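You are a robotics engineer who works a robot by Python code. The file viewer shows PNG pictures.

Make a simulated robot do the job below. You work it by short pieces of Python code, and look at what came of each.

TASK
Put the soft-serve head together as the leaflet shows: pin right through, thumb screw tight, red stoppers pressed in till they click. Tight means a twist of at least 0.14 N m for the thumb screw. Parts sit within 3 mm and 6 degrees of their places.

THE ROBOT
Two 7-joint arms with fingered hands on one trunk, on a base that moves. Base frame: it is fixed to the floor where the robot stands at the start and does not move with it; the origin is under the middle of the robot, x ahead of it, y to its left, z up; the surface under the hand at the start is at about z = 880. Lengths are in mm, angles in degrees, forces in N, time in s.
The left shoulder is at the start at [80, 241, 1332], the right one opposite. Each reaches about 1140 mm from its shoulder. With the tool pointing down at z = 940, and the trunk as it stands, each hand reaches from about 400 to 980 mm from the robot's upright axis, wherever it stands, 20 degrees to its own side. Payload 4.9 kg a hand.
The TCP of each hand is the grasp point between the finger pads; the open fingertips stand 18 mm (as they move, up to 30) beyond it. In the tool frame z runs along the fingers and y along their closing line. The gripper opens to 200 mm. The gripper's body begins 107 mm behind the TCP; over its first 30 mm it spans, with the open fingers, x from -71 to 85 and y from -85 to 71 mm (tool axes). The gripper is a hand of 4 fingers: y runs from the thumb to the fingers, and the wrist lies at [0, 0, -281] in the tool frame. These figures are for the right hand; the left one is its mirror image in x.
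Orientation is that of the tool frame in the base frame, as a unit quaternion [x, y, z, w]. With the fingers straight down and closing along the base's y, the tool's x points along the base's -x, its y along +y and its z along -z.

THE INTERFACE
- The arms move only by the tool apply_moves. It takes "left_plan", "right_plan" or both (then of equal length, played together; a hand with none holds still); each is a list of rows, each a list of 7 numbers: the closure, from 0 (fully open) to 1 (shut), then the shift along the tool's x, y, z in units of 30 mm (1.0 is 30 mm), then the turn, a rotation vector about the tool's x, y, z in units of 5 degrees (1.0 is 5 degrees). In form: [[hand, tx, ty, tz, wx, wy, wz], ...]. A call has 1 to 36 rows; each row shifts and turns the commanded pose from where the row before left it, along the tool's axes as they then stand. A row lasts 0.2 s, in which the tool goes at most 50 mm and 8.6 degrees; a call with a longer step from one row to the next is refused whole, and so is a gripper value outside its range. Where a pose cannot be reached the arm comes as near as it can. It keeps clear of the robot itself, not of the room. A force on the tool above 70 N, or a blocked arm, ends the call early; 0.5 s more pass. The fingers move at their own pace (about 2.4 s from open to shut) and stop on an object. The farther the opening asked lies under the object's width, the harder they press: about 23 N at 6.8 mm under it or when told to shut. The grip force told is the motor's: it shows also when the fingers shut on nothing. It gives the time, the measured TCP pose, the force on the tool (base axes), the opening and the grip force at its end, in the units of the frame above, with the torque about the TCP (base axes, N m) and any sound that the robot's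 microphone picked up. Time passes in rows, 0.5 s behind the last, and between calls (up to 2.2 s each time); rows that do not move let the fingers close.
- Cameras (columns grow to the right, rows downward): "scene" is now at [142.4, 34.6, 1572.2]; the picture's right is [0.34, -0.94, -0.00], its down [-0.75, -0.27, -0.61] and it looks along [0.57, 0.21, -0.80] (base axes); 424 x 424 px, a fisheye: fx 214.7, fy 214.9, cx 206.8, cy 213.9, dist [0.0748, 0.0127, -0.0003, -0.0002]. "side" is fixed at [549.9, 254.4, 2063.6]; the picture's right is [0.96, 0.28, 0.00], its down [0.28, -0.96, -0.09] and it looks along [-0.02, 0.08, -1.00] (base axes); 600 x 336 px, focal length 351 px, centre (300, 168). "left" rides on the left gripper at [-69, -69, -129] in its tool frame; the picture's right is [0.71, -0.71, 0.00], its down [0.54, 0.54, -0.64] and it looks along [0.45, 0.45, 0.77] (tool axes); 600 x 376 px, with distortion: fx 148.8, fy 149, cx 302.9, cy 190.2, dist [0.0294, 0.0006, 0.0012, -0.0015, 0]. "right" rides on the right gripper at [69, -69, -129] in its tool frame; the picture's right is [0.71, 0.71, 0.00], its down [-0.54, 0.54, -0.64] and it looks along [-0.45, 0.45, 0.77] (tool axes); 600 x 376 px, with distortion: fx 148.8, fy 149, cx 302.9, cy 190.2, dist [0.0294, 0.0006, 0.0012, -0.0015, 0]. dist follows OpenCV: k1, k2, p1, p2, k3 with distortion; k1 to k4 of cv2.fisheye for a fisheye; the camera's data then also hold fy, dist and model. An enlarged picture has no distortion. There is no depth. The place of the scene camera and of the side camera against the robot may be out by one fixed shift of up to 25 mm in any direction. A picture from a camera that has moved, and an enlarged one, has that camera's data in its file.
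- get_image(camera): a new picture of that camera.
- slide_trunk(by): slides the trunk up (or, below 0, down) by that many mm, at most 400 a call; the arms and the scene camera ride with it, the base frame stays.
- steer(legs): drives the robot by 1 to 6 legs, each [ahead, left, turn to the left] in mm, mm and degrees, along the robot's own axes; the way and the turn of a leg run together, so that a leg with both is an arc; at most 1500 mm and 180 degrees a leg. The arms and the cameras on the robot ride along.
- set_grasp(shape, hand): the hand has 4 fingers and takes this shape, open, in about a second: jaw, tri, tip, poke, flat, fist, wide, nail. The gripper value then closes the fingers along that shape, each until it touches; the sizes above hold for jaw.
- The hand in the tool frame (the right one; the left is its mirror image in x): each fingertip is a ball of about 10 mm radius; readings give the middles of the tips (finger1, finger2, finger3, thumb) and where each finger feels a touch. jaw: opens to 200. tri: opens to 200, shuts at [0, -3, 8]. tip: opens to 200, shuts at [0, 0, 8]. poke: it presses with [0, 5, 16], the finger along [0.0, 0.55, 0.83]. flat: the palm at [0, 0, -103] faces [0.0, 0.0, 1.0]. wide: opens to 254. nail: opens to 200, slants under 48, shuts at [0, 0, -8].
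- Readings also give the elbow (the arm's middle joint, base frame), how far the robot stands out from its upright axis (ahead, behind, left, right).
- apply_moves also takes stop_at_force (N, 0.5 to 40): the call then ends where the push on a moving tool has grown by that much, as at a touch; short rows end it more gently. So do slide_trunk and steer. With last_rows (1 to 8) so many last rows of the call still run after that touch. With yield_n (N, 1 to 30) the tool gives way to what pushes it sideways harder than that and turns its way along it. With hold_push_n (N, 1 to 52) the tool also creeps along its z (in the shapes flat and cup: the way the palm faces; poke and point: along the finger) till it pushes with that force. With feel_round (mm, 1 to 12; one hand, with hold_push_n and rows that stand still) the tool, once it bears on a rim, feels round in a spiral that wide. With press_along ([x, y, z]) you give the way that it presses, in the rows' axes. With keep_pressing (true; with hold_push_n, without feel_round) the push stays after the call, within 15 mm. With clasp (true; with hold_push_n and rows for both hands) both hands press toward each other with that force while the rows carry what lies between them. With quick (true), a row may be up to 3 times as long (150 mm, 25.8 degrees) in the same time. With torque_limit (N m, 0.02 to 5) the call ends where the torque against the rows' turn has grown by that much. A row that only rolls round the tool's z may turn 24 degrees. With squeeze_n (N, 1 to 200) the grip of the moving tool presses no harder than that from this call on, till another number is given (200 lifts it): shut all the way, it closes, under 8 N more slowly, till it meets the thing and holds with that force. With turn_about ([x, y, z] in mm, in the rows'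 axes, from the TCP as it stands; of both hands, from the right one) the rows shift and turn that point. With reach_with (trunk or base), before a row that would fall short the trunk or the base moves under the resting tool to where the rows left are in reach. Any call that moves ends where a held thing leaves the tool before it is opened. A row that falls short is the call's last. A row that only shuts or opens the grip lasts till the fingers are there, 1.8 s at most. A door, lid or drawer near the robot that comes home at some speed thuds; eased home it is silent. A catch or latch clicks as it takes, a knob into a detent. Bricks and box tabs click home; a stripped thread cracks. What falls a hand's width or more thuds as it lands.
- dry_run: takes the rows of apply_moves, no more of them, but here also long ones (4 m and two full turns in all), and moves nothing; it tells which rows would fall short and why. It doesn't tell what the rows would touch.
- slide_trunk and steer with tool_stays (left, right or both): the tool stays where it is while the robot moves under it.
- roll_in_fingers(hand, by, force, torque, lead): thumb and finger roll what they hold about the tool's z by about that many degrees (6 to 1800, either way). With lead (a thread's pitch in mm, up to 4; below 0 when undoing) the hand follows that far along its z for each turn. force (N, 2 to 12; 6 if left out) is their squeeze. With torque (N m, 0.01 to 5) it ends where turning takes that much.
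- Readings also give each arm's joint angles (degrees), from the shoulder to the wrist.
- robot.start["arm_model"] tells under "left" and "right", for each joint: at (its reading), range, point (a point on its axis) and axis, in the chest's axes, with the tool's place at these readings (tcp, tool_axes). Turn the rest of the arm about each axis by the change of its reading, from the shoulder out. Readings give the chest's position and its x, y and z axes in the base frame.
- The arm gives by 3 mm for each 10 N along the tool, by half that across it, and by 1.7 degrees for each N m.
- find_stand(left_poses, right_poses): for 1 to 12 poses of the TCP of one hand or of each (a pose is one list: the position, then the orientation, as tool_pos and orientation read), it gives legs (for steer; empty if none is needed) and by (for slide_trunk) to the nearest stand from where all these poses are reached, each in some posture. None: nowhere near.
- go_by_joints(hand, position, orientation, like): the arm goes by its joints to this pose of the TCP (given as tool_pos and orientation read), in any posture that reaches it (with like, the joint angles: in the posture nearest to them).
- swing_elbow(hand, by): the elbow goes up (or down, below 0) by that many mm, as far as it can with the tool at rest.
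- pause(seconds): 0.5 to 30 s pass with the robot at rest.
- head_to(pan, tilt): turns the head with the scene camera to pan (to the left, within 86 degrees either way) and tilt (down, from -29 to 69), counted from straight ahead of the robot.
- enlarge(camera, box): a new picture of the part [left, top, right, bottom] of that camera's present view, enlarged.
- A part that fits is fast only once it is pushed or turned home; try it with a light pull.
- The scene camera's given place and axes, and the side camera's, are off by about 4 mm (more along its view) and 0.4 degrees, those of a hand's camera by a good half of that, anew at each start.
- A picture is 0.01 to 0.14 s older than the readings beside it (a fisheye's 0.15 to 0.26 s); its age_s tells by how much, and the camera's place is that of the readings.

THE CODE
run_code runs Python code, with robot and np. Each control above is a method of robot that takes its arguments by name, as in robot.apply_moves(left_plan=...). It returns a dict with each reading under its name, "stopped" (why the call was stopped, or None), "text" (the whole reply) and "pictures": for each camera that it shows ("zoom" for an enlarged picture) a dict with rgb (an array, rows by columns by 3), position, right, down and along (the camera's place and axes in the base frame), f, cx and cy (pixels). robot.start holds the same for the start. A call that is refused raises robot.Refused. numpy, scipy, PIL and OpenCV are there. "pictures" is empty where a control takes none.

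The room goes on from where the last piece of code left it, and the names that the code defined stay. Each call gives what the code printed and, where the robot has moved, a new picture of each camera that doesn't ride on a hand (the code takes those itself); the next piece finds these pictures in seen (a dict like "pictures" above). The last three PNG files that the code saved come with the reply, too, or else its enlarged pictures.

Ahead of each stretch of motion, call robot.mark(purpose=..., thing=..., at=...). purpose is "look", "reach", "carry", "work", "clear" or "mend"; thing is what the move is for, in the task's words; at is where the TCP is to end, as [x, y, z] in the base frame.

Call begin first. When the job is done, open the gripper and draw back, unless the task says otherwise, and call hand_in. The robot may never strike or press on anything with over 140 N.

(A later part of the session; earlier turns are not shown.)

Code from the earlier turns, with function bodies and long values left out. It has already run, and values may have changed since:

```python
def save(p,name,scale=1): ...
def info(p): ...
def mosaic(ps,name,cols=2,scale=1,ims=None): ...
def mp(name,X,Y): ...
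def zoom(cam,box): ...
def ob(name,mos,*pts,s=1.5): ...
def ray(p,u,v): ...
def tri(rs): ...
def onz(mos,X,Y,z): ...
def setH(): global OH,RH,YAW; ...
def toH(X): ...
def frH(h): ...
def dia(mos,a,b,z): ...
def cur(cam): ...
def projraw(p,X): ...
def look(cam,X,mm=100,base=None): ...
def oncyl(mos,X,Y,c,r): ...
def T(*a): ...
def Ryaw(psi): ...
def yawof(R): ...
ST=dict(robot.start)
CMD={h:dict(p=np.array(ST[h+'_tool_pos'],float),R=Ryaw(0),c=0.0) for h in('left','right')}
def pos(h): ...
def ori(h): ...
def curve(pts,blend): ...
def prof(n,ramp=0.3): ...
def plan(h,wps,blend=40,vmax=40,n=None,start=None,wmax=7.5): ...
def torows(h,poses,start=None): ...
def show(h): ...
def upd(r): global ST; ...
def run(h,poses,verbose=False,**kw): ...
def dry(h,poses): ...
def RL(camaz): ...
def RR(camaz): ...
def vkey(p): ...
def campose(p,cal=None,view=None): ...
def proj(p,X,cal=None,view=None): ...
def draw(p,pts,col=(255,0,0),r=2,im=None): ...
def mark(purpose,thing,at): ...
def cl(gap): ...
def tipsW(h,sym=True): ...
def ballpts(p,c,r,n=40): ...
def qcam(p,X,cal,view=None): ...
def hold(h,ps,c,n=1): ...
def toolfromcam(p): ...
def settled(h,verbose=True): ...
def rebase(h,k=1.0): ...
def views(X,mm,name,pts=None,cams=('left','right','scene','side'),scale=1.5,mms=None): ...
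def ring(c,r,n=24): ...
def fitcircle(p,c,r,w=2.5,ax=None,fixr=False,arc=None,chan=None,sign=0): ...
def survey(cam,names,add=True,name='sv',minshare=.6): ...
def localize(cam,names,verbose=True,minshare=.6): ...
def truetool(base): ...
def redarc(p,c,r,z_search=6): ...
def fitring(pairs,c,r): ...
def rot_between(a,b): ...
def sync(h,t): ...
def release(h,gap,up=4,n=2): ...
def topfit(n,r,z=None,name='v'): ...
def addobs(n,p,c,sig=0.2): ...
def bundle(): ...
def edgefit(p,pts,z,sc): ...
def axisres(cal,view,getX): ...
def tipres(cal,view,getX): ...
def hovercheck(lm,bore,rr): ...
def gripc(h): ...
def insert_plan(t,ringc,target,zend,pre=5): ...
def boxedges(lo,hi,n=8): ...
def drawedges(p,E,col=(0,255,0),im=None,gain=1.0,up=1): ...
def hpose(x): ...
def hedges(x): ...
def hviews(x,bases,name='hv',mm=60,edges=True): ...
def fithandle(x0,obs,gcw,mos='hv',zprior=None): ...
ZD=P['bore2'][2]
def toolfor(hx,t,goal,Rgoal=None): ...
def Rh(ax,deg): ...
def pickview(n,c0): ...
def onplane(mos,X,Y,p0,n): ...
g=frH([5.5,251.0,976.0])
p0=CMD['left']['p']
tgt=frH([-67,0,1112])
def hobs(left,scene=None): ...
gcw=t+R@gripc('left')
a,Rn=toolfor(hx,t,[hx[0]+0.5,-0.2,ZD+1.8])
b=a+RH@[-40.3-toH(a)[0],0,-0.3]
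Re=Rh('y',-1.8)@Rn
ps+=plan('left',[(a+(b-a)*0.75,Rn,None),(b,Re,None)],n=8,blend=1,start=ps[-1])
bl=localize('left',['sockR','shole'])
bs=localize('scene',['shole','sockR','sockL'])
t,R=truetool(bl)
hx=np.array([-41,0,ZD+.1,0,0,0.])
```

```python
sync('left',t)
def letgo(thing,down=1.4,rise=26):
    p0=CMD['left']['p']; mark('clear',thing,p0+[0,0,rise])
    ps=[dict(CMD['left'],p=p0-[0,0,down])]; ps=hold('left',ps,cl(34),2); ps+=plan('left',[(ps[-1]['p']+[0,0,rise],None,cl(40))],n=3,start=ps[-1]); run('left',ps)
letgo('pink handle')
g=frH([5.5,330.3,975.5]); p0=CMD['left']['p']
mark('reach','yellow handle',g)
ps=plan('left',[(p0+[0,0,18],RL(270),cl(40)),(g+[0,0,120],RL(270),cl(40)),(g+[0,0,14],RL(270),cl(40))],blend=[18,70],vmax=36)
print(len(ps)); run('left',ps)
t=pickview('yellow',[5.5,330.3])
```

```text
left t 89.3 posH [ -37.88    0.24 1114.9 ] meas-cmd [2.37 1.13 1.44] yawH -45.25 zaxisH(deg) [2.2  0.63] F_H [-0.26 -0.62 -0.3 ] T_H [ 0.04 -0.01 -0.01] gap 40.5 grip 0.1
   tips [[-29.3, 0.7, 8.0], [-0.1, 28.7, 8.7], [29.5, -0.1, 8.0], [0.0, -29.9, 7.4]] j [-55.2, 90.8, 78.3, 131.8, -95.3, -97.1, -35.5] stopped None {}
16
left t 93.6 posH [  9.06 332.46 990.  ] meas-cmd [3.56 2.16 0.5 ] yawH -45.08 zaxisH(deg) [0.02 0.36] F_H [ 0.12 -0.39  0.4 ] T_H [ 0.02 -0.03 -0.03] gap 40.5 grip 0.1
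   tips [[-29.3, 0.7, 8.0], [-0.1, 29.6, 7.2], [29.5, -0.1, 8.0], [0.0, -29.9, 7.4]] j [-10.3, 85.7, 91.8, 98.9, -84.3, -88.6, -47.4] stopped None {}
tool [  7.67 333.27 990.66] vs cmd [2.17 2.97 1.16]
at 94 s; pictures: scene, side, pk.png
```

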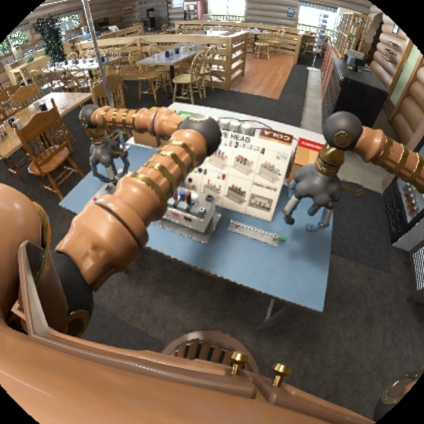

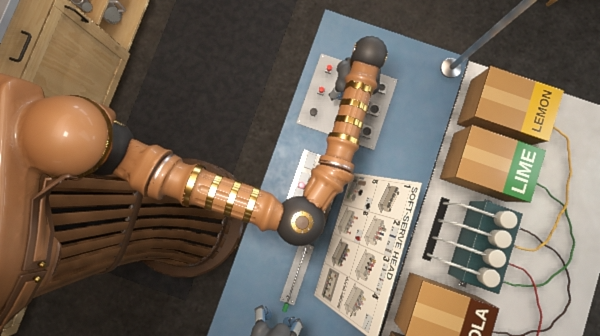

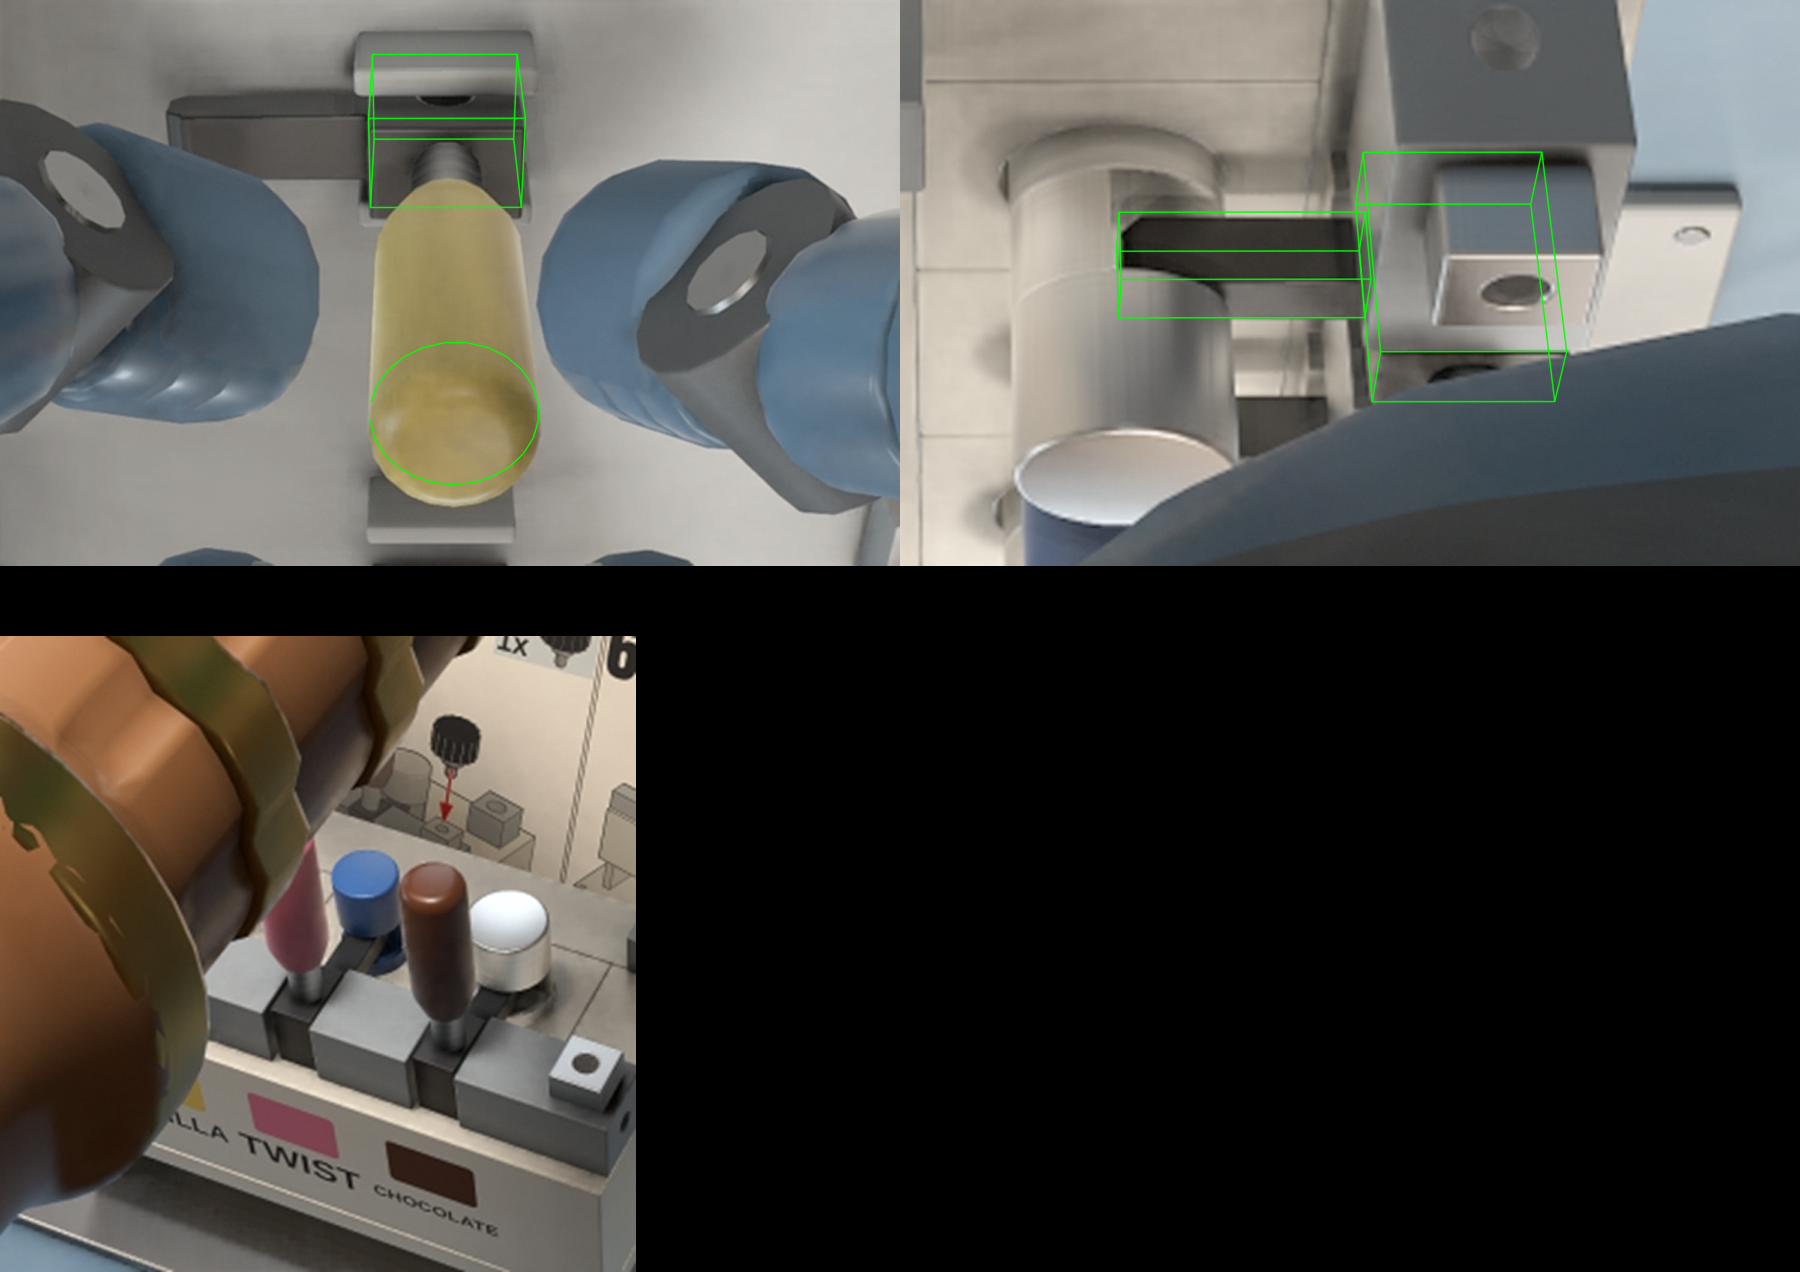

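```python
sync('left',t-RH@[0.8,0.6,0.5]); g=frH([5.6,331.6,976.0])
mark('reach','yellow handle',g)
ps=plan('left',[(g+[0,0,6],None,cl(36)),(g,None,cl(32))],blend=5,n=4); ps=hold('left',ps,cl(9),2); run('left',ps)
p,t,R=settled('left')
p0=CMD['left']['p']; tgt=frH([-67,49,1113])
mark('carry','yellow handle',tgt)
ps=plan('left',[(p0+[0,0,30],None,None),(frH([-15,310,1128]),None,None),(frH([-67,49,1130]),None,None),(tgt,None,None)],blend=[10,80,16],vmax=34)
print(len(ps)); run('left',ps)
bl=localize('left',['sockR','shole','sockL']); bs=localize('scene',['shole','sockR','sockL'])
t,R=truetool(bl); print('tool',toH(t),np.degrees(R[:,2]@RH)[:2],yawof(R)-YAW)
hx=np.r_[toH(t)-[0,0,86],0,0,0]
pp=hviews(hx,[bl,bs],edges=False)
```

```text
left t 95.8 posH [  5.41 331.54 977.7 ] meas-cmd [-0.19 -0.06  1.7 ] yawH -45.08 zaxisH(deg) [0.08 0.21] F_H [ 0.18  0.41 -0.5 ] T_H [-0.01  0.01  0.01] gap 16.3 grip 23.1
   tips [[-15.6, -0.2, 6.9], [-0.1, 15.7, 6.8], [15.8, 0.3, 7.0], [0.0, -16.0, 6.5]] j [-10.6, 84.6, 92.6, 99.2, -83.1, -88.0, -47.5] stopped None {'left_mean force': [0.55, -0.09, -0.48], 'left_touch': [[-9.1, -0.5, 6.7], [-0.4, 8.8, 7.1], [10.6, -0.2, 6.9], [0.6, -9.2, 7.0]], 'right_mean force': [0.05, 0.2, 0.12]}
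settled left [  6.44 330.27 976.75] vs cmd [ 0.84 -1.33  0.75] yaw -45.17 tilt [0.02 0.3 ]
16
left t 100.0 posH [ -67.61   46.44 1111.9 ] meas-cmd [-0.61 -2.56 -1.1 ] yawH -45.08 zaxisH(deg) [-0.03  0.25] F_H [-0.35 -0.92 -0.7 ] T_H [ 0.01 -0.01 -0.05] gap 16.1 grip 23.5
   tips [[-15.6, -0.2, 6.9], [-0.1, 15.7, 6.8], [15.8, 0.3, 7.0], [0.0, -16.0, 6.5]] j [-48.8, 90.7, 78.4, 133.0, -97.4, -97.6, -43.4] stopped None {'left_touch': [[-9.5, 0.0, 6.7], [0.2, 8.5, 7.4], [11.0, -0.1, 7.7], [-0.2, -8.6, 7.4]]}
left view fix [ 0.14 -0.48 -0.47  0.21 -0.04  0.1 ] on [('sockR', [0.3, 1.7])] res 0.2
scene view fix [ 0.02  0.    0.    0.    0.01 -0.01] on [('shole', [-0.1, 0.1]), ('sockR', [-0.1, 0.1])] res 0.0
tool [ -67.75   45.44 1112.2 ] [0.04 0.12] -45.25038936990659
at 100 s; pictures: scene, side, hv.png
```

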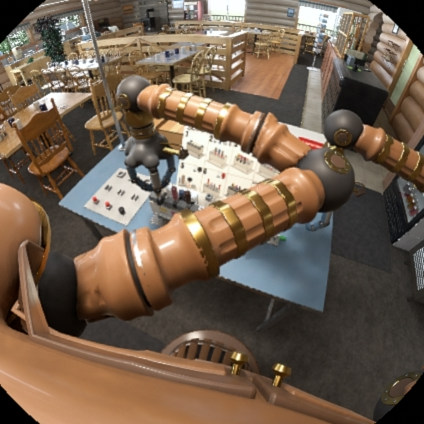

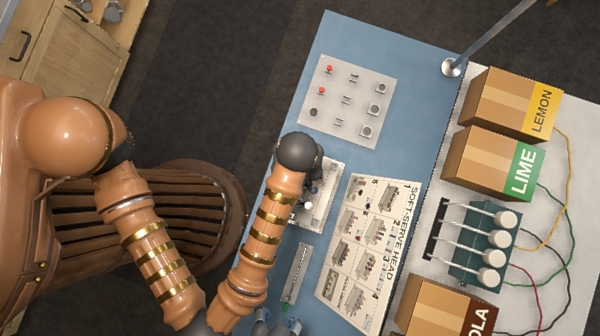

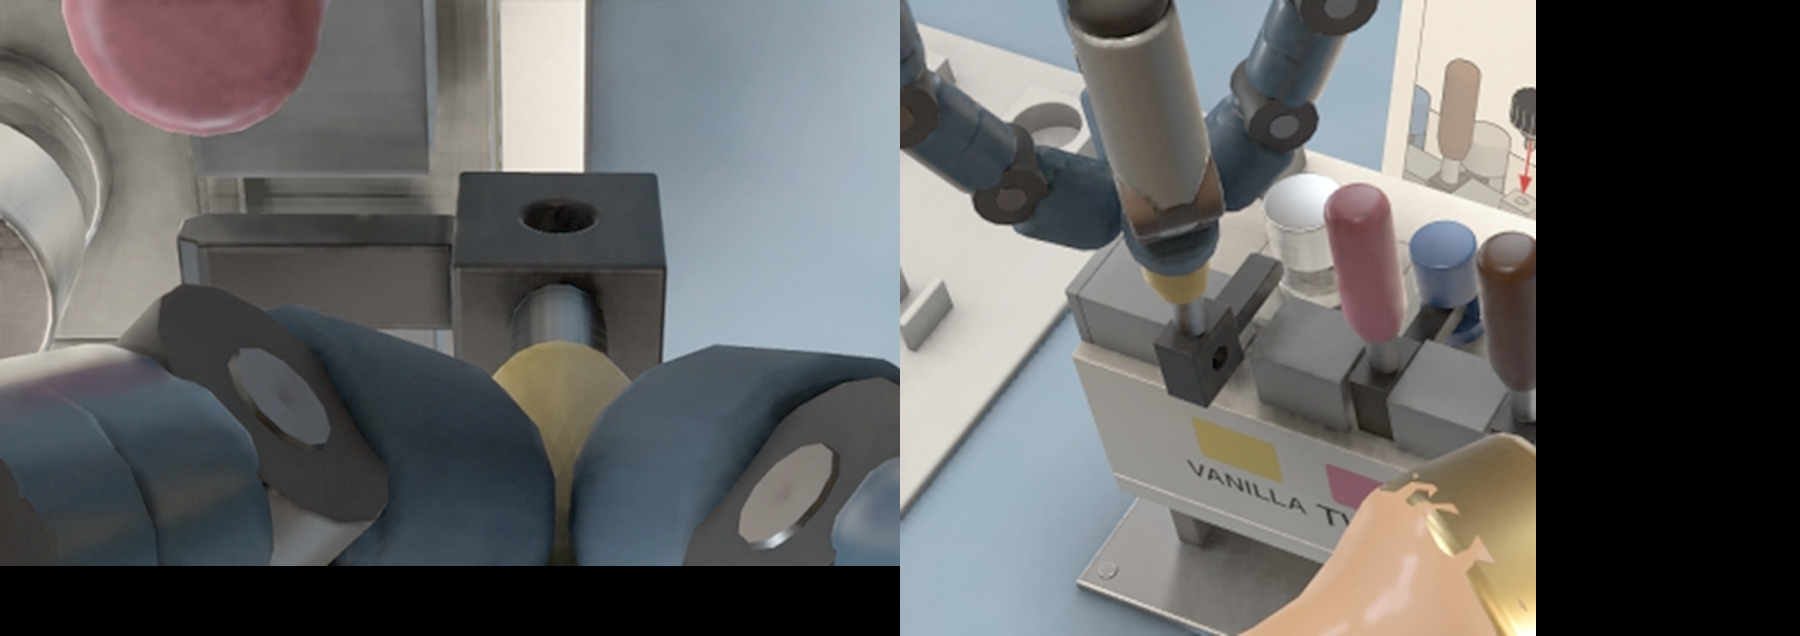

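```python
gcw=t+R@gripc('left')
print('lug edge',toH(onz('hv',197,177,ZD+23.4)),toH(onz('hv',430,174,ZD+23.4)))
hx=fithandle(hx,hobs([(459,173),(657,173),(452,267),(667,267),None,(559,216),(450,244),(451,329),(199,247)],[(1155,343),(1196,356),(1208,406),(1167,393),(1219,357)]),gcw,zprior=(79,1))
sync('left',t)
a,Rn=toolfor(hx,t,[-67.5,47.3,ZD+2.6]); print(toH(a)-toH(t))
mark('carry','yellow handle',a)
ps=plan('left',[(a+[0,0,16],Rn,None),(a,Rn,None)],blend=6,n=6); run('left',ps)
bl=localize('left',['sockR','shole']); bs=localize('scene',['shole','sockR','sockL'])
t,R=truetool(bl); print('tool',toH(t),'aim',toH(a))
hx=np.array([-67.5,47.3,ZD+2.6,0,0,0.]); hx[:3]+=(t-a)@RH
pp=hviews(hx,[bl,bs],edges=False)
```

```text
lug edge [ -27.64   40.03 1025.58] [ -53.28   39.8  1025.58]
handle [ -67.21   45.73 1026.66    0.32   -0.38    0.24] rms 1.05 grip at [-0.19  0.14 78.74]
[  0.28   2.05 -21.88]
left t 101.5 posH [ -65.92   48.25 1091.  ] meas-cmd [1.55 0.75 0.68] yawH -45.23 zaxisH(deg) [-0.32  0.12] F_H [ 0.72 -0.36 -0.1 ] T_H [ 0.03 -0.04  0.01] gap 16.1 grip 22.5
   tips [[-15.6, -0.2, 6.9], [-0.1, 15.7, 6.8], [15.8, 0.3, 7.0], [0.0, -16.0, 6.5]] j [-48.5, 89.7, 81.5, 132.7, -95.0, -96.3, -43.1] stopped None {'left_touch': [[-8.3, -0.3, 7.0], [0.4, 8.6, 6.7], [9.8, 0.3, 6.9], [0.3, -8.6, 7.3]]}
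left view fix [-0.07 -0.13 -0.22  0.07 -0.04  0.  ] on [('sockR', [-0.3, 0.6])] res 0.0
scene view fix [ 0.02 -0.04  0.02  0.02  0.    0.  ] on [('shole', [-0.3, -0.1]), ('sockR', [-0.3, -0.1])] res 0.1
tool [ -66.62   47.9  1091.6 ] aim [ -67.47   47.5  1090.32]
at 102 s; pictures: scene, side, hv.png
```

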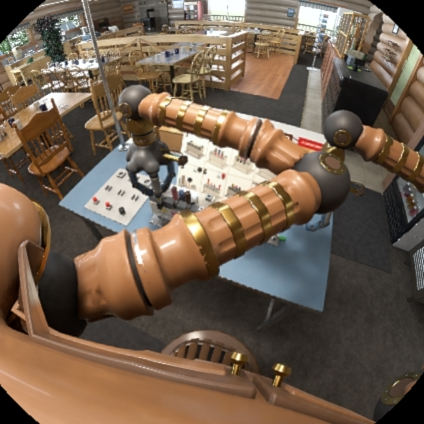

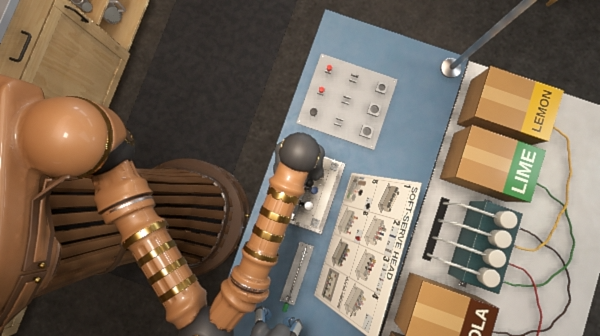

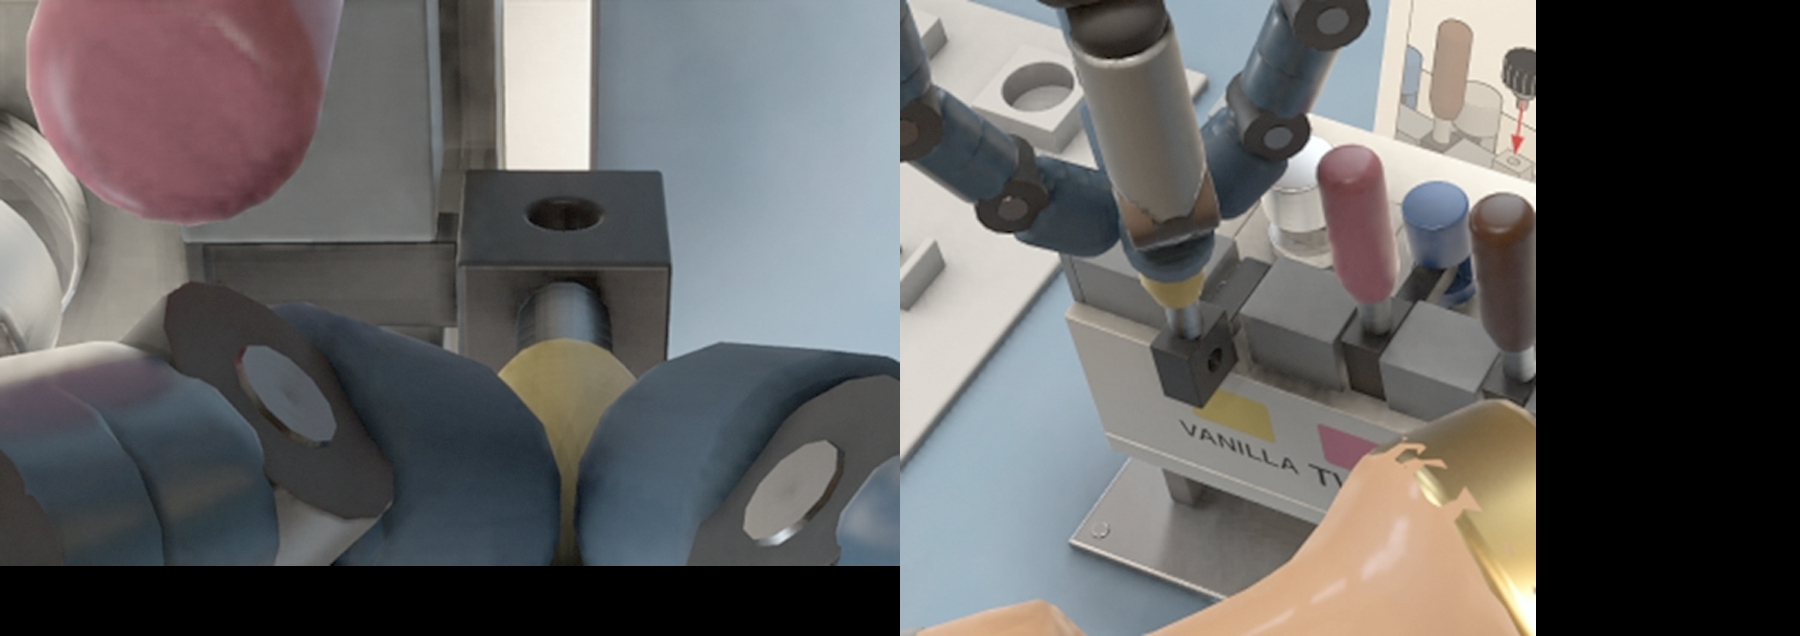

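```python
gcw=t+R@gripc('left')
hx=fithandle(hx,hobs([(466,171),(662,171),(457,266),(671,266),None,(565,214),(455,242),(455,327),None],[(1151,343),(1192,357),(1204,407),(1163,394),(1215,358)]),gcw,zprior=(78.7,0.7))
le=[toH(onz('hv',183,241,ZD+23.4)),toH(onz('hv',437,240,ZD+23.4))]; print('lug edge',le)
yc=(le[0][1]+le[1][1])/2+7.9-0.2
sync('left',t)
a,Rn=toolfor(hx,t,[hx[0]-0.3,yc,ZD+1.9]); print(toH(a)-toH(t))
b=a+RH@[-40.3-toH(a)[0],0,-0.3]; Re=Rh('y',-1.8)@Rn
mark('carry','yellow handle',b)
ps=plan('left',[(a,Rn,None)],n=2); ps+=plan('left',[(a+(b-a)*0.75,Rn,None),(b,Re,None)],n=8,blend=1,start=ps[-1])
run('left',ps,stop_at_force=6)
bl=localize('left',['sockR','shole']); bs=localize('scene',['shole','sockR','sockL'])
t,R=truetool(bl); print('tool',toH(t),'aim',toH(b))
hx=np.array([-41,48,ZD+.1,0,0,0.])
pp=hviews(hx,[bl,bs],edges=True,mm=50)
```

```text
handle [ -66.78   48.23 1006.05    0.23    0.28   -0.88] rms 0.93 grip at [-0.45 -0.05 78.75]
lug edge [array([ -27.99,   40.5 , 1025.58]), array([ -53.83,   40.58, 1025.58])]
[-0.71  0.35 -1.97]
left t 103.4 posH [ -60.72   50.06 1089.3 ] meas-cmd [0. 0. 0.] yawH -44.72 zaxisH(deg) [-0.48 -0.31] F_H [-3.46 -0.71  2.6 ] T_H [-0.02  0.12  0.04] gap 16.1 grip 22.5
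   tips [[-15.6, -0.2, 6.9], [1.3, 15.9, 8.0], [17.7, -1.3, 6.9], [0.3, -15.0, 7.0]] j [-47.9, 89.5, 81.7, 131.6, -94.7, -96.8, -42.0] stopped stopped in row 7 (left hand): the force on the tool changed by as much as was asked; the commanded pose now lies on the row's line, as far along as the tool got {'left_touch': [[-7.5, 0.3, 6.4], [0.1, 8.7, 6.9], [9.9, 0.1, 7.4], [0.4, -9.2, 6.9]]}
left no landmarks
scene view fix [ 0.05 -0.02  0.05 -0.01 -0.01 -0.03] on [('shole', [0.2, -0.0]), ('sockR', [0.3, -0.1])] res 0.3
tool [ -59.13   49.34 1089.09] aim [ -40.3    48.25 1089.33]
at 103 s; pictures: scene, side, hv.png
```

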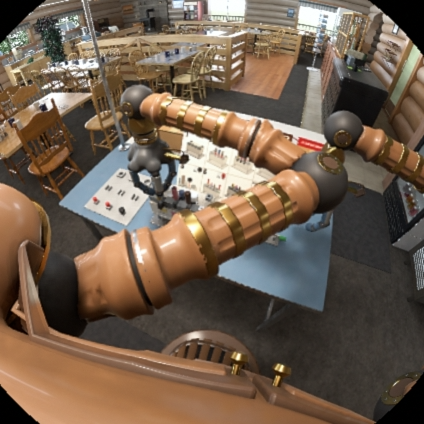

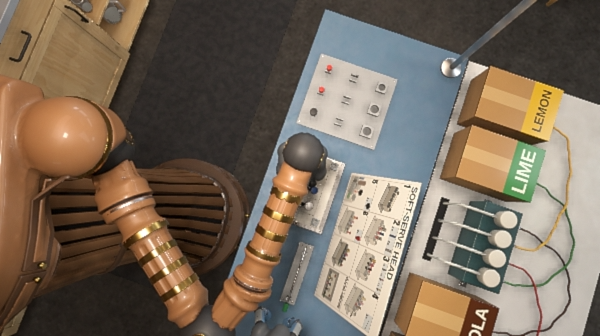

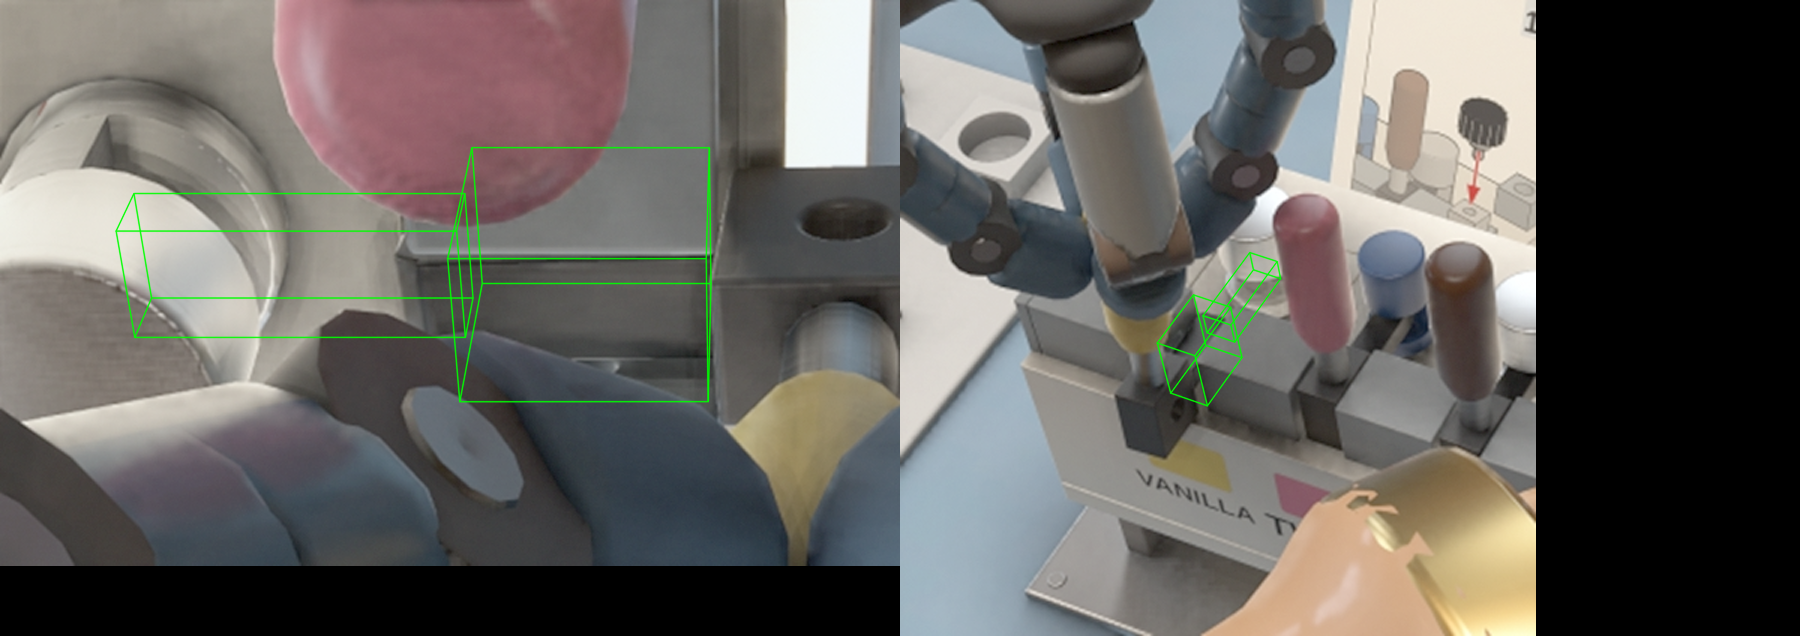

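```python
sync('left',t); h0=toH(t); R0_=CMD['left']['R']
b=frH([-39.8,h0[1]-1.8,h0[2]+0.2])
mark('mend','yellow handle',b)
ps=plan('left',[(frH(h0+[-4,-1.8,0.4]),None,None)],n=2); a=ps[-1]['p']; ps+=plan('left',[(a+(b-a)*.7,None,None),(b,Rh('y',-2.4)@R0_,None)],n=8,blend=1,start=ps[-1])
run('left',ps,stop_at_force=7.5)
bl=localize('left',['sockR','shole']); bs=localize('scene',['shole','sockR','sockL'])
t,R=truetool(bl); print('tool',toH(t),'aim',toH(b))
pp=hviews(hx,[bl,bs],edges=True,mm=50)
```

```text
left t 105.8 posH [ -39.39   48.54 1088.4 ] meas-cmd [ 0.41  1.   -0.89] yawH -44.63 zaxisH(deg) [ 1.94 -0.36] F_H [-1.11  0.13  0.  ] T_H [0.08 0.08 0.  ] gap 16.0 grip 23.3
   tips [[-15.6, -0.2, 6.9], [-0.2, 15.9, 8.5], [16.0, 0.5, 6.9], [0.3, -15.0, 7.0]] j [-47.9, 89.7, 81.9, 130.6, -92.0, -96.6, -40.7] stopped None {'left_touch': [[-8.7, 0.1, 6.3], [-0.8, 10.8, 6.7], [9.8, 0.5, 7.7], [-0.9, -9.3, 6.3]]}
left view fix [-0.07 -0.2  -0.28  0.1  -0.04  0.  ] on [('sockR', [-0.2, 0.8])] res 0.1
scene view fix [ 0.07  0.11 -0.04 -0.    0.02 -0.08] on [('shole', [0.1, 0.4]), ('sockR', [0.0, 0.2])] res 0.4
tool [ -39.64   47.35 1089.26] aim [ -39.8    47.54 1089.29]
at 106 s; pictures: scene, side, hv.png
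```

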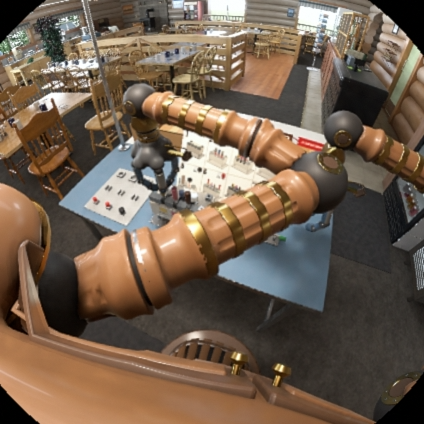

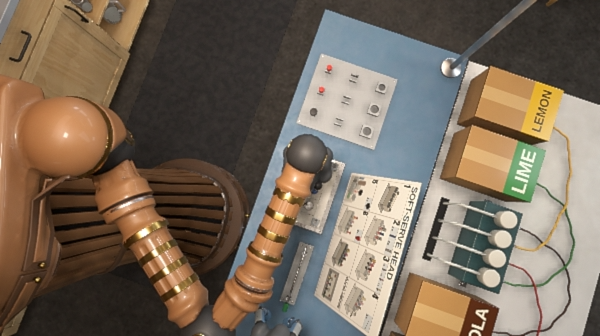

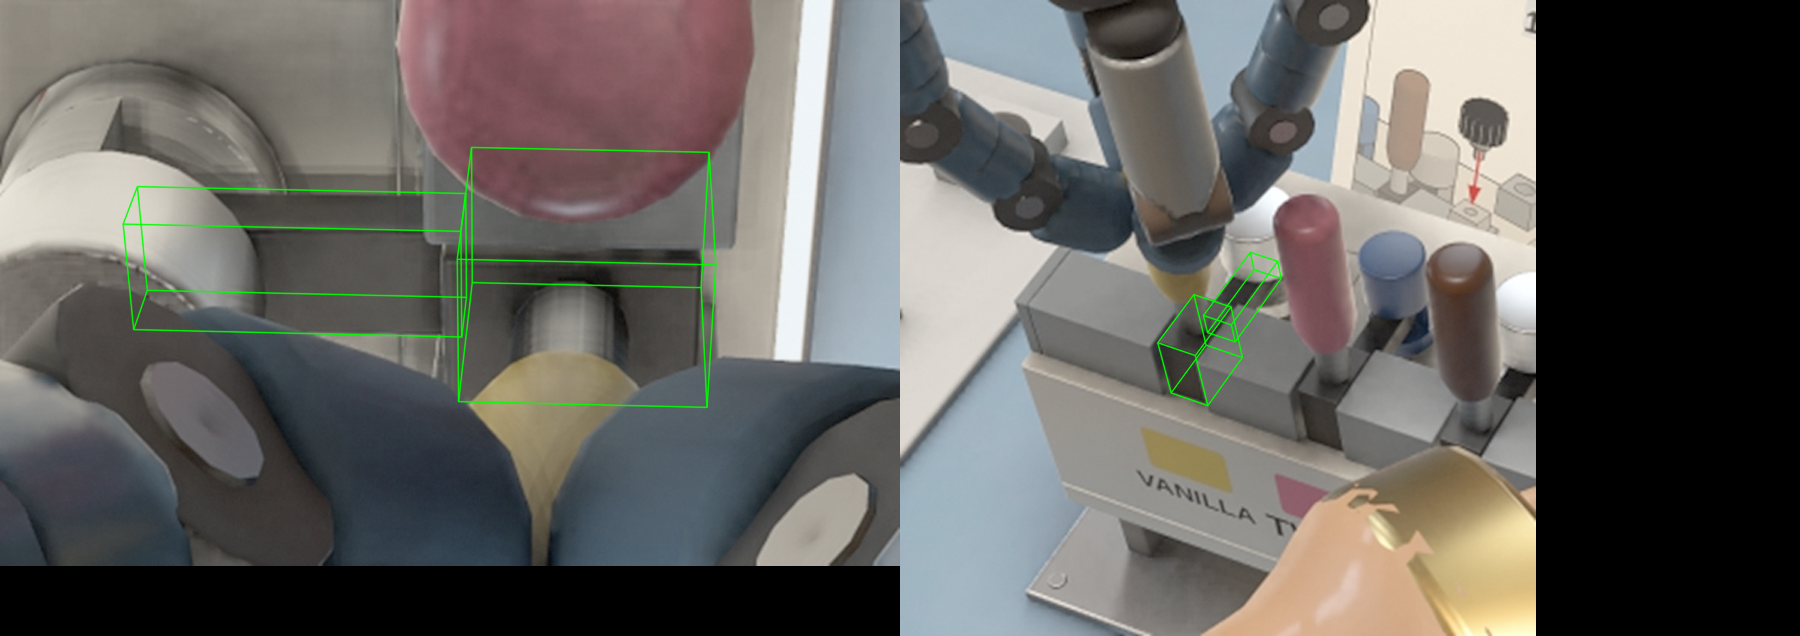

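```python
sync('left',t)
def D2(L,Rr):
    sl=[dict(p=frH(a),R=RL(b),c=.8) for a,b in L]; sr=[dict(p=frH(a),R=RR(270),c=.8) for a in Rr]
    n=max(len(sl),len(sr)); sl+= [sl[-1]]*(n-len(sl)); sr=[sr[0]]*(n-len(sr))+sr
    print(robot.dry_run(left_plan=torows('left',sl),right_plan=torows('right',sr))['text'].split('\n')[0:2])
for w in ([-85,250,945],[-85,330,1000],[-85,410,1000],[-150,480,1050],[-250,520,1100]):
    print(w); D2([([-41,48,1130],270),(w,270),(w,270),(w,270),(w,270),(w,270),(w,270),(w,270)],[[20,-385,1090],[40,-383,917],[40,-383,1000],[-41,-320,1022],[-41,-220,1022],[-41,-130,1022]])
print(ST['left_elbow'],ST['right_elbow'])
```

```text
[-85, 250, 945]
['right hand would fall short: row 7, 8 (row 7: the arm would meet the other arm; short by 33.0 mm and 0.0 degrees; the last pose is in reach with the trunk moved by 50.0 mm; with reach_with the robot looks for a place from which the rows are in reach)', 'left fingertips at the last pose, as now bent (base frame): [[508.0, 528.0, 939.0], [510.0, 550.0, 938.0], [487.0, 552.0, 940.0], [487.0, 530.0, 940.0]]']
[-85, 330, 1000]
['right hand would fall short: row 8 (row 8: the arm would meet the other arm; short by 42.0 mm and 0.0 degrees; the last pose is in reach with the trunk moved by 50.0 mm; with reach_with the robot looks for a place from which the rows are in reach)', 'left fingertips at the last pose, as now bent (base frame): [[515.0, 608.0, 995.0], [517.0, 630.0, 994.0], [494.0, 631.0, 995.0], [493.0, 609.0, 995.0]]']
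[-85, 410, 1000]
['every row is in reach', 'left fingertips at the last pose, as now bent (base frame): [[519.0, 688.0, 995.0], [521.0, 710.0, 994.0], [499.0, 711.0, 996.0], [498.0, 689.0, 996.0]]']
[-150, 480, 1050]
['every row is in reach', 'left fingertips at the last pose, as now bent (base frame): [[460.0, 761.0, 1047.0], [462.0, 783.0, 1046.0], [440.0, 785.0, 1048.0], [439.0, 763.0, 1048.0]]']
[-250, 520, 1100]
['every row is in reach', 'left fingertips at the last pose, as now bent (base frame): [[365.0, 807.0, 1100.0], [367.0, 829.0, 1099.0], [344.0, 830.0, 1101.0], [344.0, 809.0, 1101.0]]']
[406.6, -62.9, 1326.2] [442.0, -507.0, 1334.7]
at 106 s; pictures: scene, side
```

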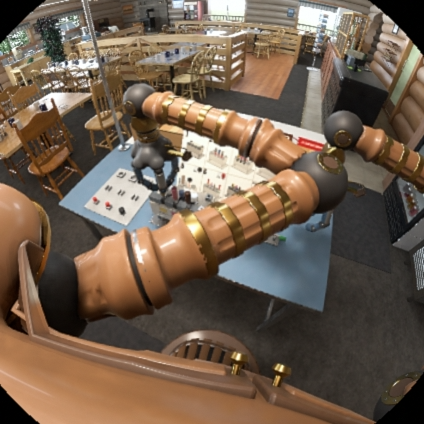

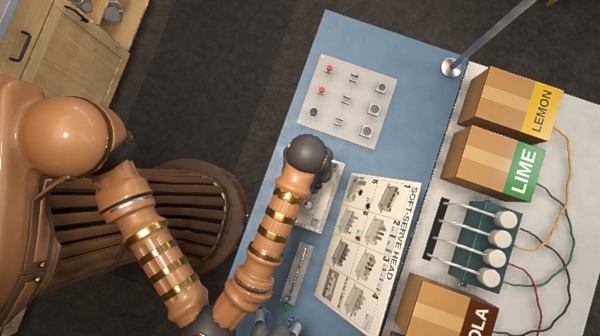

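```python
letgo('yellow handle',down=1.6)
pr_,tr,Rr=settled('right'); sync('right',tr)
p0=CMD['left']['p']
pl=plan('left',[(p0+[0,0,16],RL(270),cl(44)),(frH([-130,440,1070]),RL(262),cl(60))],blend=[16],vmax=36)
gk=frH([40,-383,940])
pr=plan('right',[(gk+[0,0,50],RR(270),cl(50)),(gk,RR(270),cl(50))],n=len(pl),blend=30)
mark('reach','pin',gk)
r=upd(robot.apply_moves(left_plan=torows('left',pl),right_plan=torows('right',pr))); CMD['left']=dict(pl[-1]); CMD['right']=dict(pr[-1]); show('left'); show('right'); print(ST['left_elbow'])
br,t,R=settled('right'); bs=localize('scene',['shole','sockR','sockL']); bd=localize('side',['shole','sockR','sockL'])
ps=[look('right',frH([40,-375,905]),70,br),look('right',frH([40,-190,905]),90,br),look('scene',frH([-30,0,1030]),120,bs),look('side',frH([-30,-20,1030]),130,bd)]
mosaic(ps,'pn',2,1.5)
```

```text
left t 108.2 posH [ -38.99   48.57 1112.4 ] meas-cmd [ 0.66  1.21 -1.26] yawH -44.63 zaxisH(deg) [ 2.05 -0.4 ] F_H [0. 0. 0.] T_H [0.   0.   0.03] gap 38.5 grip 0.1
   tips [[-28.7, -0.3, 7.7], [-0.1, 28.5, 8.2], [29.1, -0.4, 8.1], [-0.2, -30.2, 7.4]] j [-47.7, 90.7, 79.8, 130.2, -93.9, -97.5, -40.7] stopped None {}
settled right [  15.83 -391.94 1086.28] vs cmd [-2.84 -4.88 -3.92] yaw 45.03 tilt [-0.19  0.03]
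left t 112.4 posH [-132.32  441.07 1074.7 ] meas-cmd [-2.32  1.07  4.7 ] yawH -52.78 zaxisH(deg) [-1.9   0.24] F_H [-0.26 -0.62  0.  ] T_H [-0.02 -0.02  0.  ] gap 58.1 grip 0.2
   tips [[-39.3, -0.1, 8.6], [0.2, 39.2, 8.2], [38.9, -0.1, 9.3], [-0.3, -40.2, 8.8]] j [5.0, 90.8, 86.6, 100.3, -92.2, -92.7, -71.5] stopped None {}
right t 112.4 posH [  39.45 -382.9   941.6 ] meas-cmd [-0.55  0.1   1.6 ] yawH 44.92 zaxisH(deg) [-0.36 -0.04] F_H [ 0.59  0.14 -0.7 ] T_H [-0.    0.01 -0.01] gap 50.1 grip 0.0
   tips [[35.1, 0.3, 8.4], [-0.7, 35.2, 7.6], [-35.1, 0.1, 8.0], [-0.2, -34.6, 7.9]] j [40.3, 81.3, -97.4, 117.5, 78.0, -87.3, -53.5] stopped None {}
[520.3, 320.6, 1338.2]
settled right [  40.86 -381.83  941.29] vs cmd [0.86 1.17 1.29] yaw 45.00 tilt [-0.22 -0.03]
scene view fix [-0.03 -0.18  0.19 -0.01 -0.02  0.01] on [('shole', [-0.1, -0.3]), ('sockR', [0.1, -0.2]), ('sockL', [0.0, -0.2])] res 0.6
side view fix [-0.    0.01  0.03  0.01 -0.02 -0.05] on [('shole', [0.2, -0.1]), ('sockR', [0.3, -0.2])] res 0.2
at 112 s; pictures: scene, side, pn.png
```

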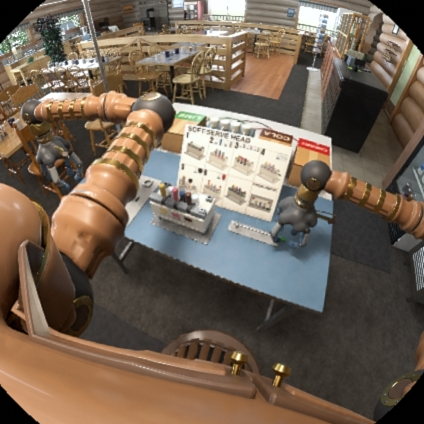

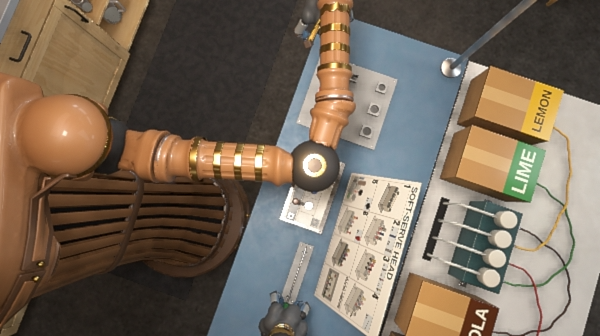

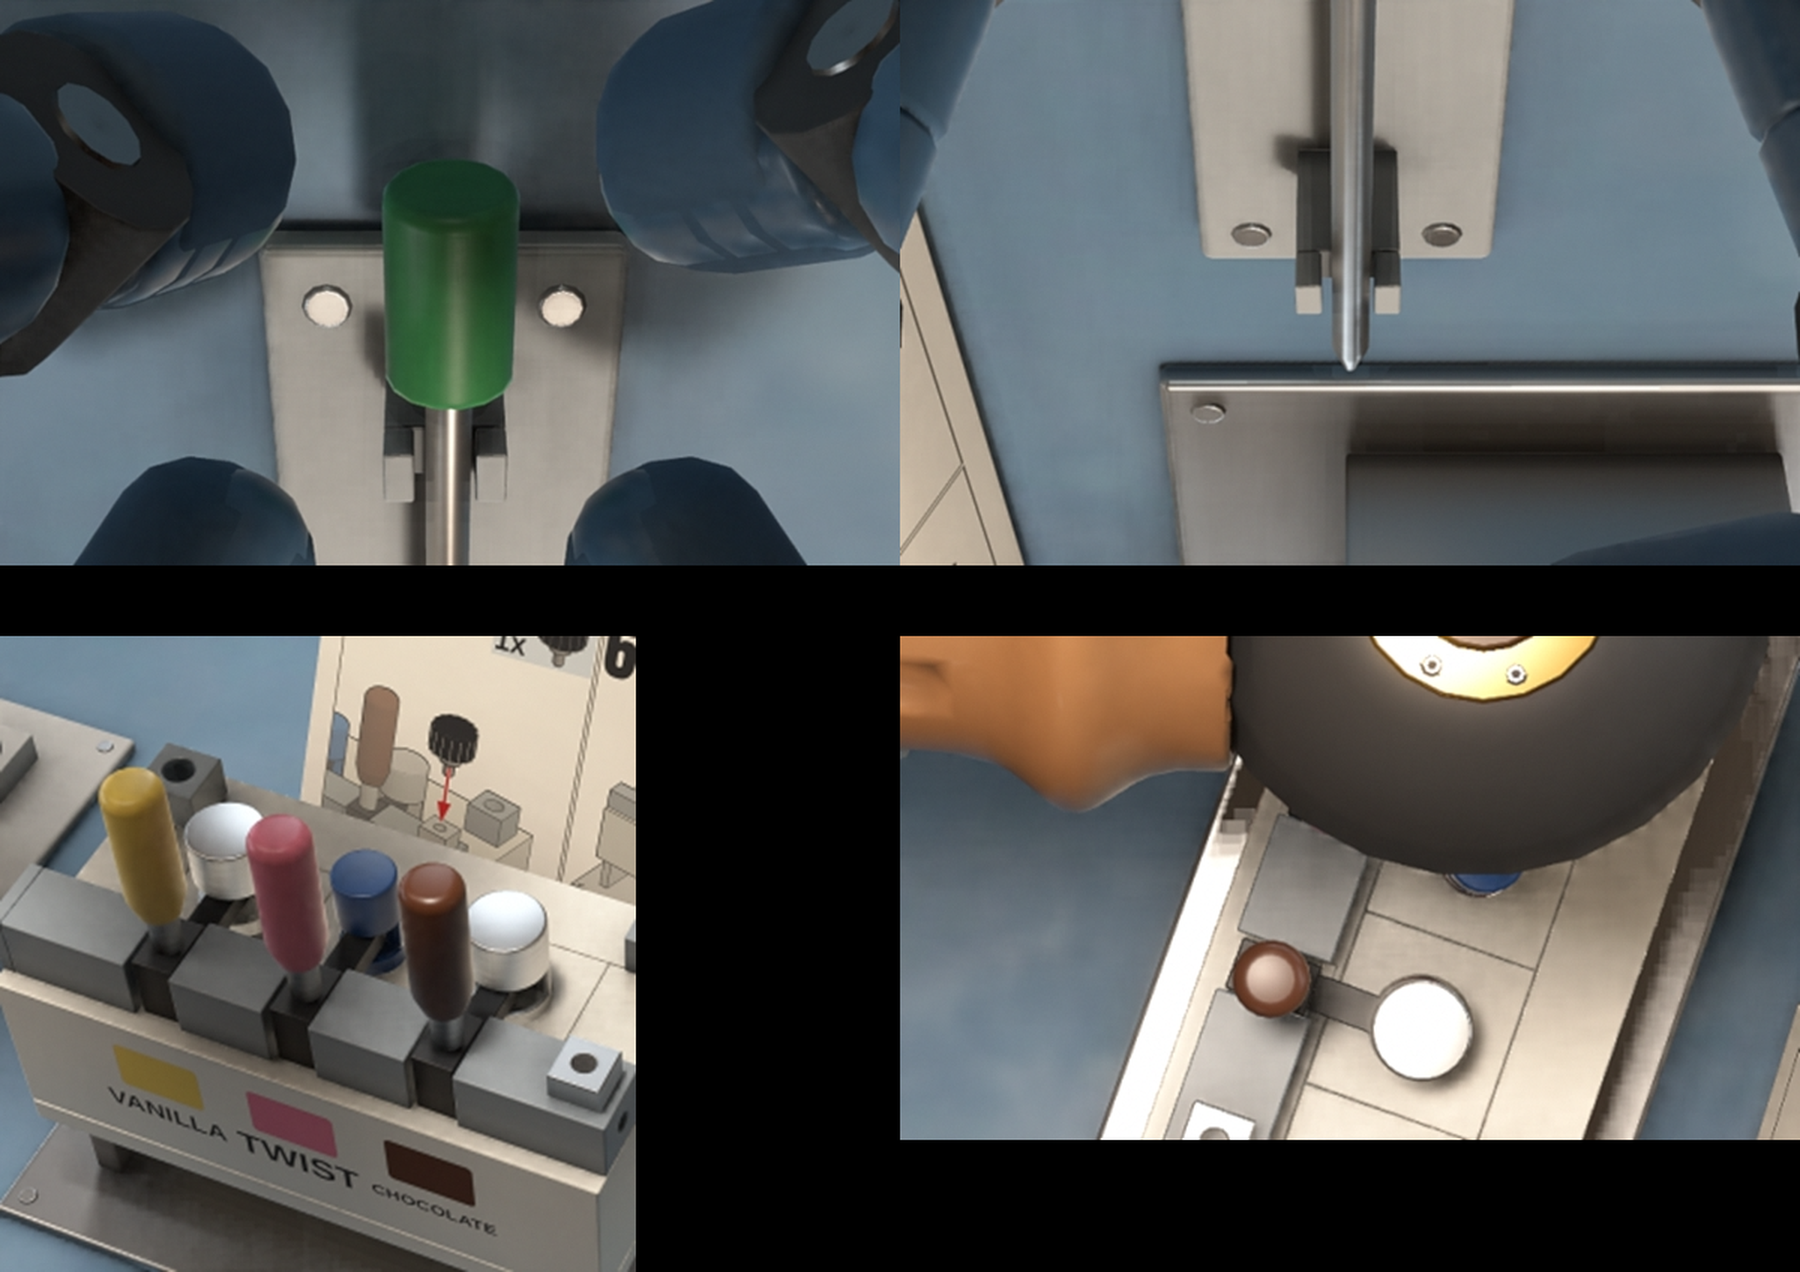

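```python
for n,X,Y in [('prBR',327,305),('prFR',562,305),('prBL',1251,233),('prFL',1442,233),('hbBR',1207,412),('pintip',1351,371)]: ob(n,'pn',(X,Y),s=2)
P=bundle(); setH(); ZD=P['bore2'][2]; print(YAW,OH,ZD)
for n in('pintip','prFR','prBR','ph4','ph1','shole','screw','red1','red2','sockL','sockR'): print(n,toH(P[n]))
br=cur('right'); t,R=truetool(br); print('tool',toH(t))
print('end face',T(('pn',451,196),('R1a',412,183)), 'w/ scene',T(('pn',451,196),('sceneP',1296,389)))
for z in (908,909,910): print(z,'end',toH(onz('pn',451,196,z)),'front top',toH(onz('pn',450,409,z+7.6)),'rod',toH(onz('pn',447,560,z)),'w',np.linalg.norm(onz('pn',384,230,z)-onz('pn',519,230,z)),np.linalg.norm(onz('pn',426,540,z)-onz('pn',469,540,z)))
print('front',T(('pn',450,409),('R1a',419,379)),T(('sideH',266,1330),('sceneP',1201,359)))
print('support',toH(onz('pn',399,455,913)),toH(onz('pn',399,501,913)),toH(onz('pn',384,480,913)),toH(onz('pn',508,480,913)))
```

```text
rms 0.4636383462495551 {'scene': [-0.65, -0.58, -2.06, 0.36, 0.02, 0.03], 'side': [-0.82, 0.69, 2.17, -0.22, 0.19, 0.02], 'right': [-1.14, -0.47, -0.21, -0.07, -0.07, -0.15], 'left': [-2.11, 0.64, 1.5, 0.2, -0.11, -0.01], 'shift': [-15.39, -3.19, 1.76]}
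left [ 472.7  241.9 1235.4] [ 0.16  0.02 -0.3   0.01  0.07  0.02]
left [ 473.   238.1 1167.1] [ 1.   -0.25  0.16  0.03  0.11  0.04]
left [ 495.7  572.7 1238.8] [-0.33  0.31 -0.18  0.   -0.07 -0.05]
left [ 604.8  482.7 1135.7] [-0.24 -0.05  0.01  0.01 -0.05 -0.01]
left [ 610.6  720.2 1123.1] [-0.01 -0.52 -0.04  0.08 -0.   -0.  ]
left [ 623.3  542.6 1123.1] [-0.22 -0.07 -0.01  0.01 -0.04 -0.  ]
right [ 428.4  -48.8 1405.8] [-0.58  0.23  0.02 -0.07 -0.03  0.03]
right [ 561.6 -200.9 1218.9] [ 0.35 -0.14 -0.27 -0.04 -0.03 -0.05]
right [ 584.7 -197.7 1070.9] [-0.03 -0.01  0.25  0.07  0.02 -0.02]
[-3.43 -3.44 -3.45 -3.4  -3.44 -3.39]
-3.4308238247390577 [572.1  283.37   0.  ] 1002.2735398718002
pintip [  39.77 -175.44  910.57]
prFR [  24.34 -361.3   888.62]
prBR [  56.46 -361.24  888.6 ]
ph4 [ -40.9  -104.7  1014.41]
ph1 [ -40.88   56.28 1014.43]
shole [ -40.99  -92.84 1036.39]
screw [-84.83 249.81 918.89]
red1 [-84.78 410.09 919.64]
red2 [-84.81 330.27 919.14]
sockL [  33.16   88.22 1018.14]
sockR [  33.16  -87.82 1018.18]
tool [  40.87 -381.92  940.97]
end face [  39.81 -391.45  912.28    0.22] w/ scene [  39.91 -390.89  911.21    0.14]
908 end [  39.95 -388.97  908.  ] front top [  39.92 -363.74  915.6 ] rod [  39.97 -331.72  908.  ] w 15.96210952243393 5.945458884410867
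909 end [  39.97 -389.53  909.  ] front top [  39.94 -364.49  916.6 ] rod [  39.99 -332.63  909.  ] w 15.8639183205003 5.908885287851603
910 end [  39.99 -390.09  910.  ] front top [  39.95 -365.24  917.6 ] rod [  40.   -333.54  910.  ] w 15.765727118566783 5.872311691292453
front [  39.71 -364.81  916.92    0.24] [  39.95 -365.32  909.54    0.73]
support [  46.34 -354.44  913.  ] [  46.43 -346.73  913.  ] [  48.34 -350.3   913.  ] [  32.25 -350.3   913.  ]
at 112 s; pictures: none, as the robot has not moved
```

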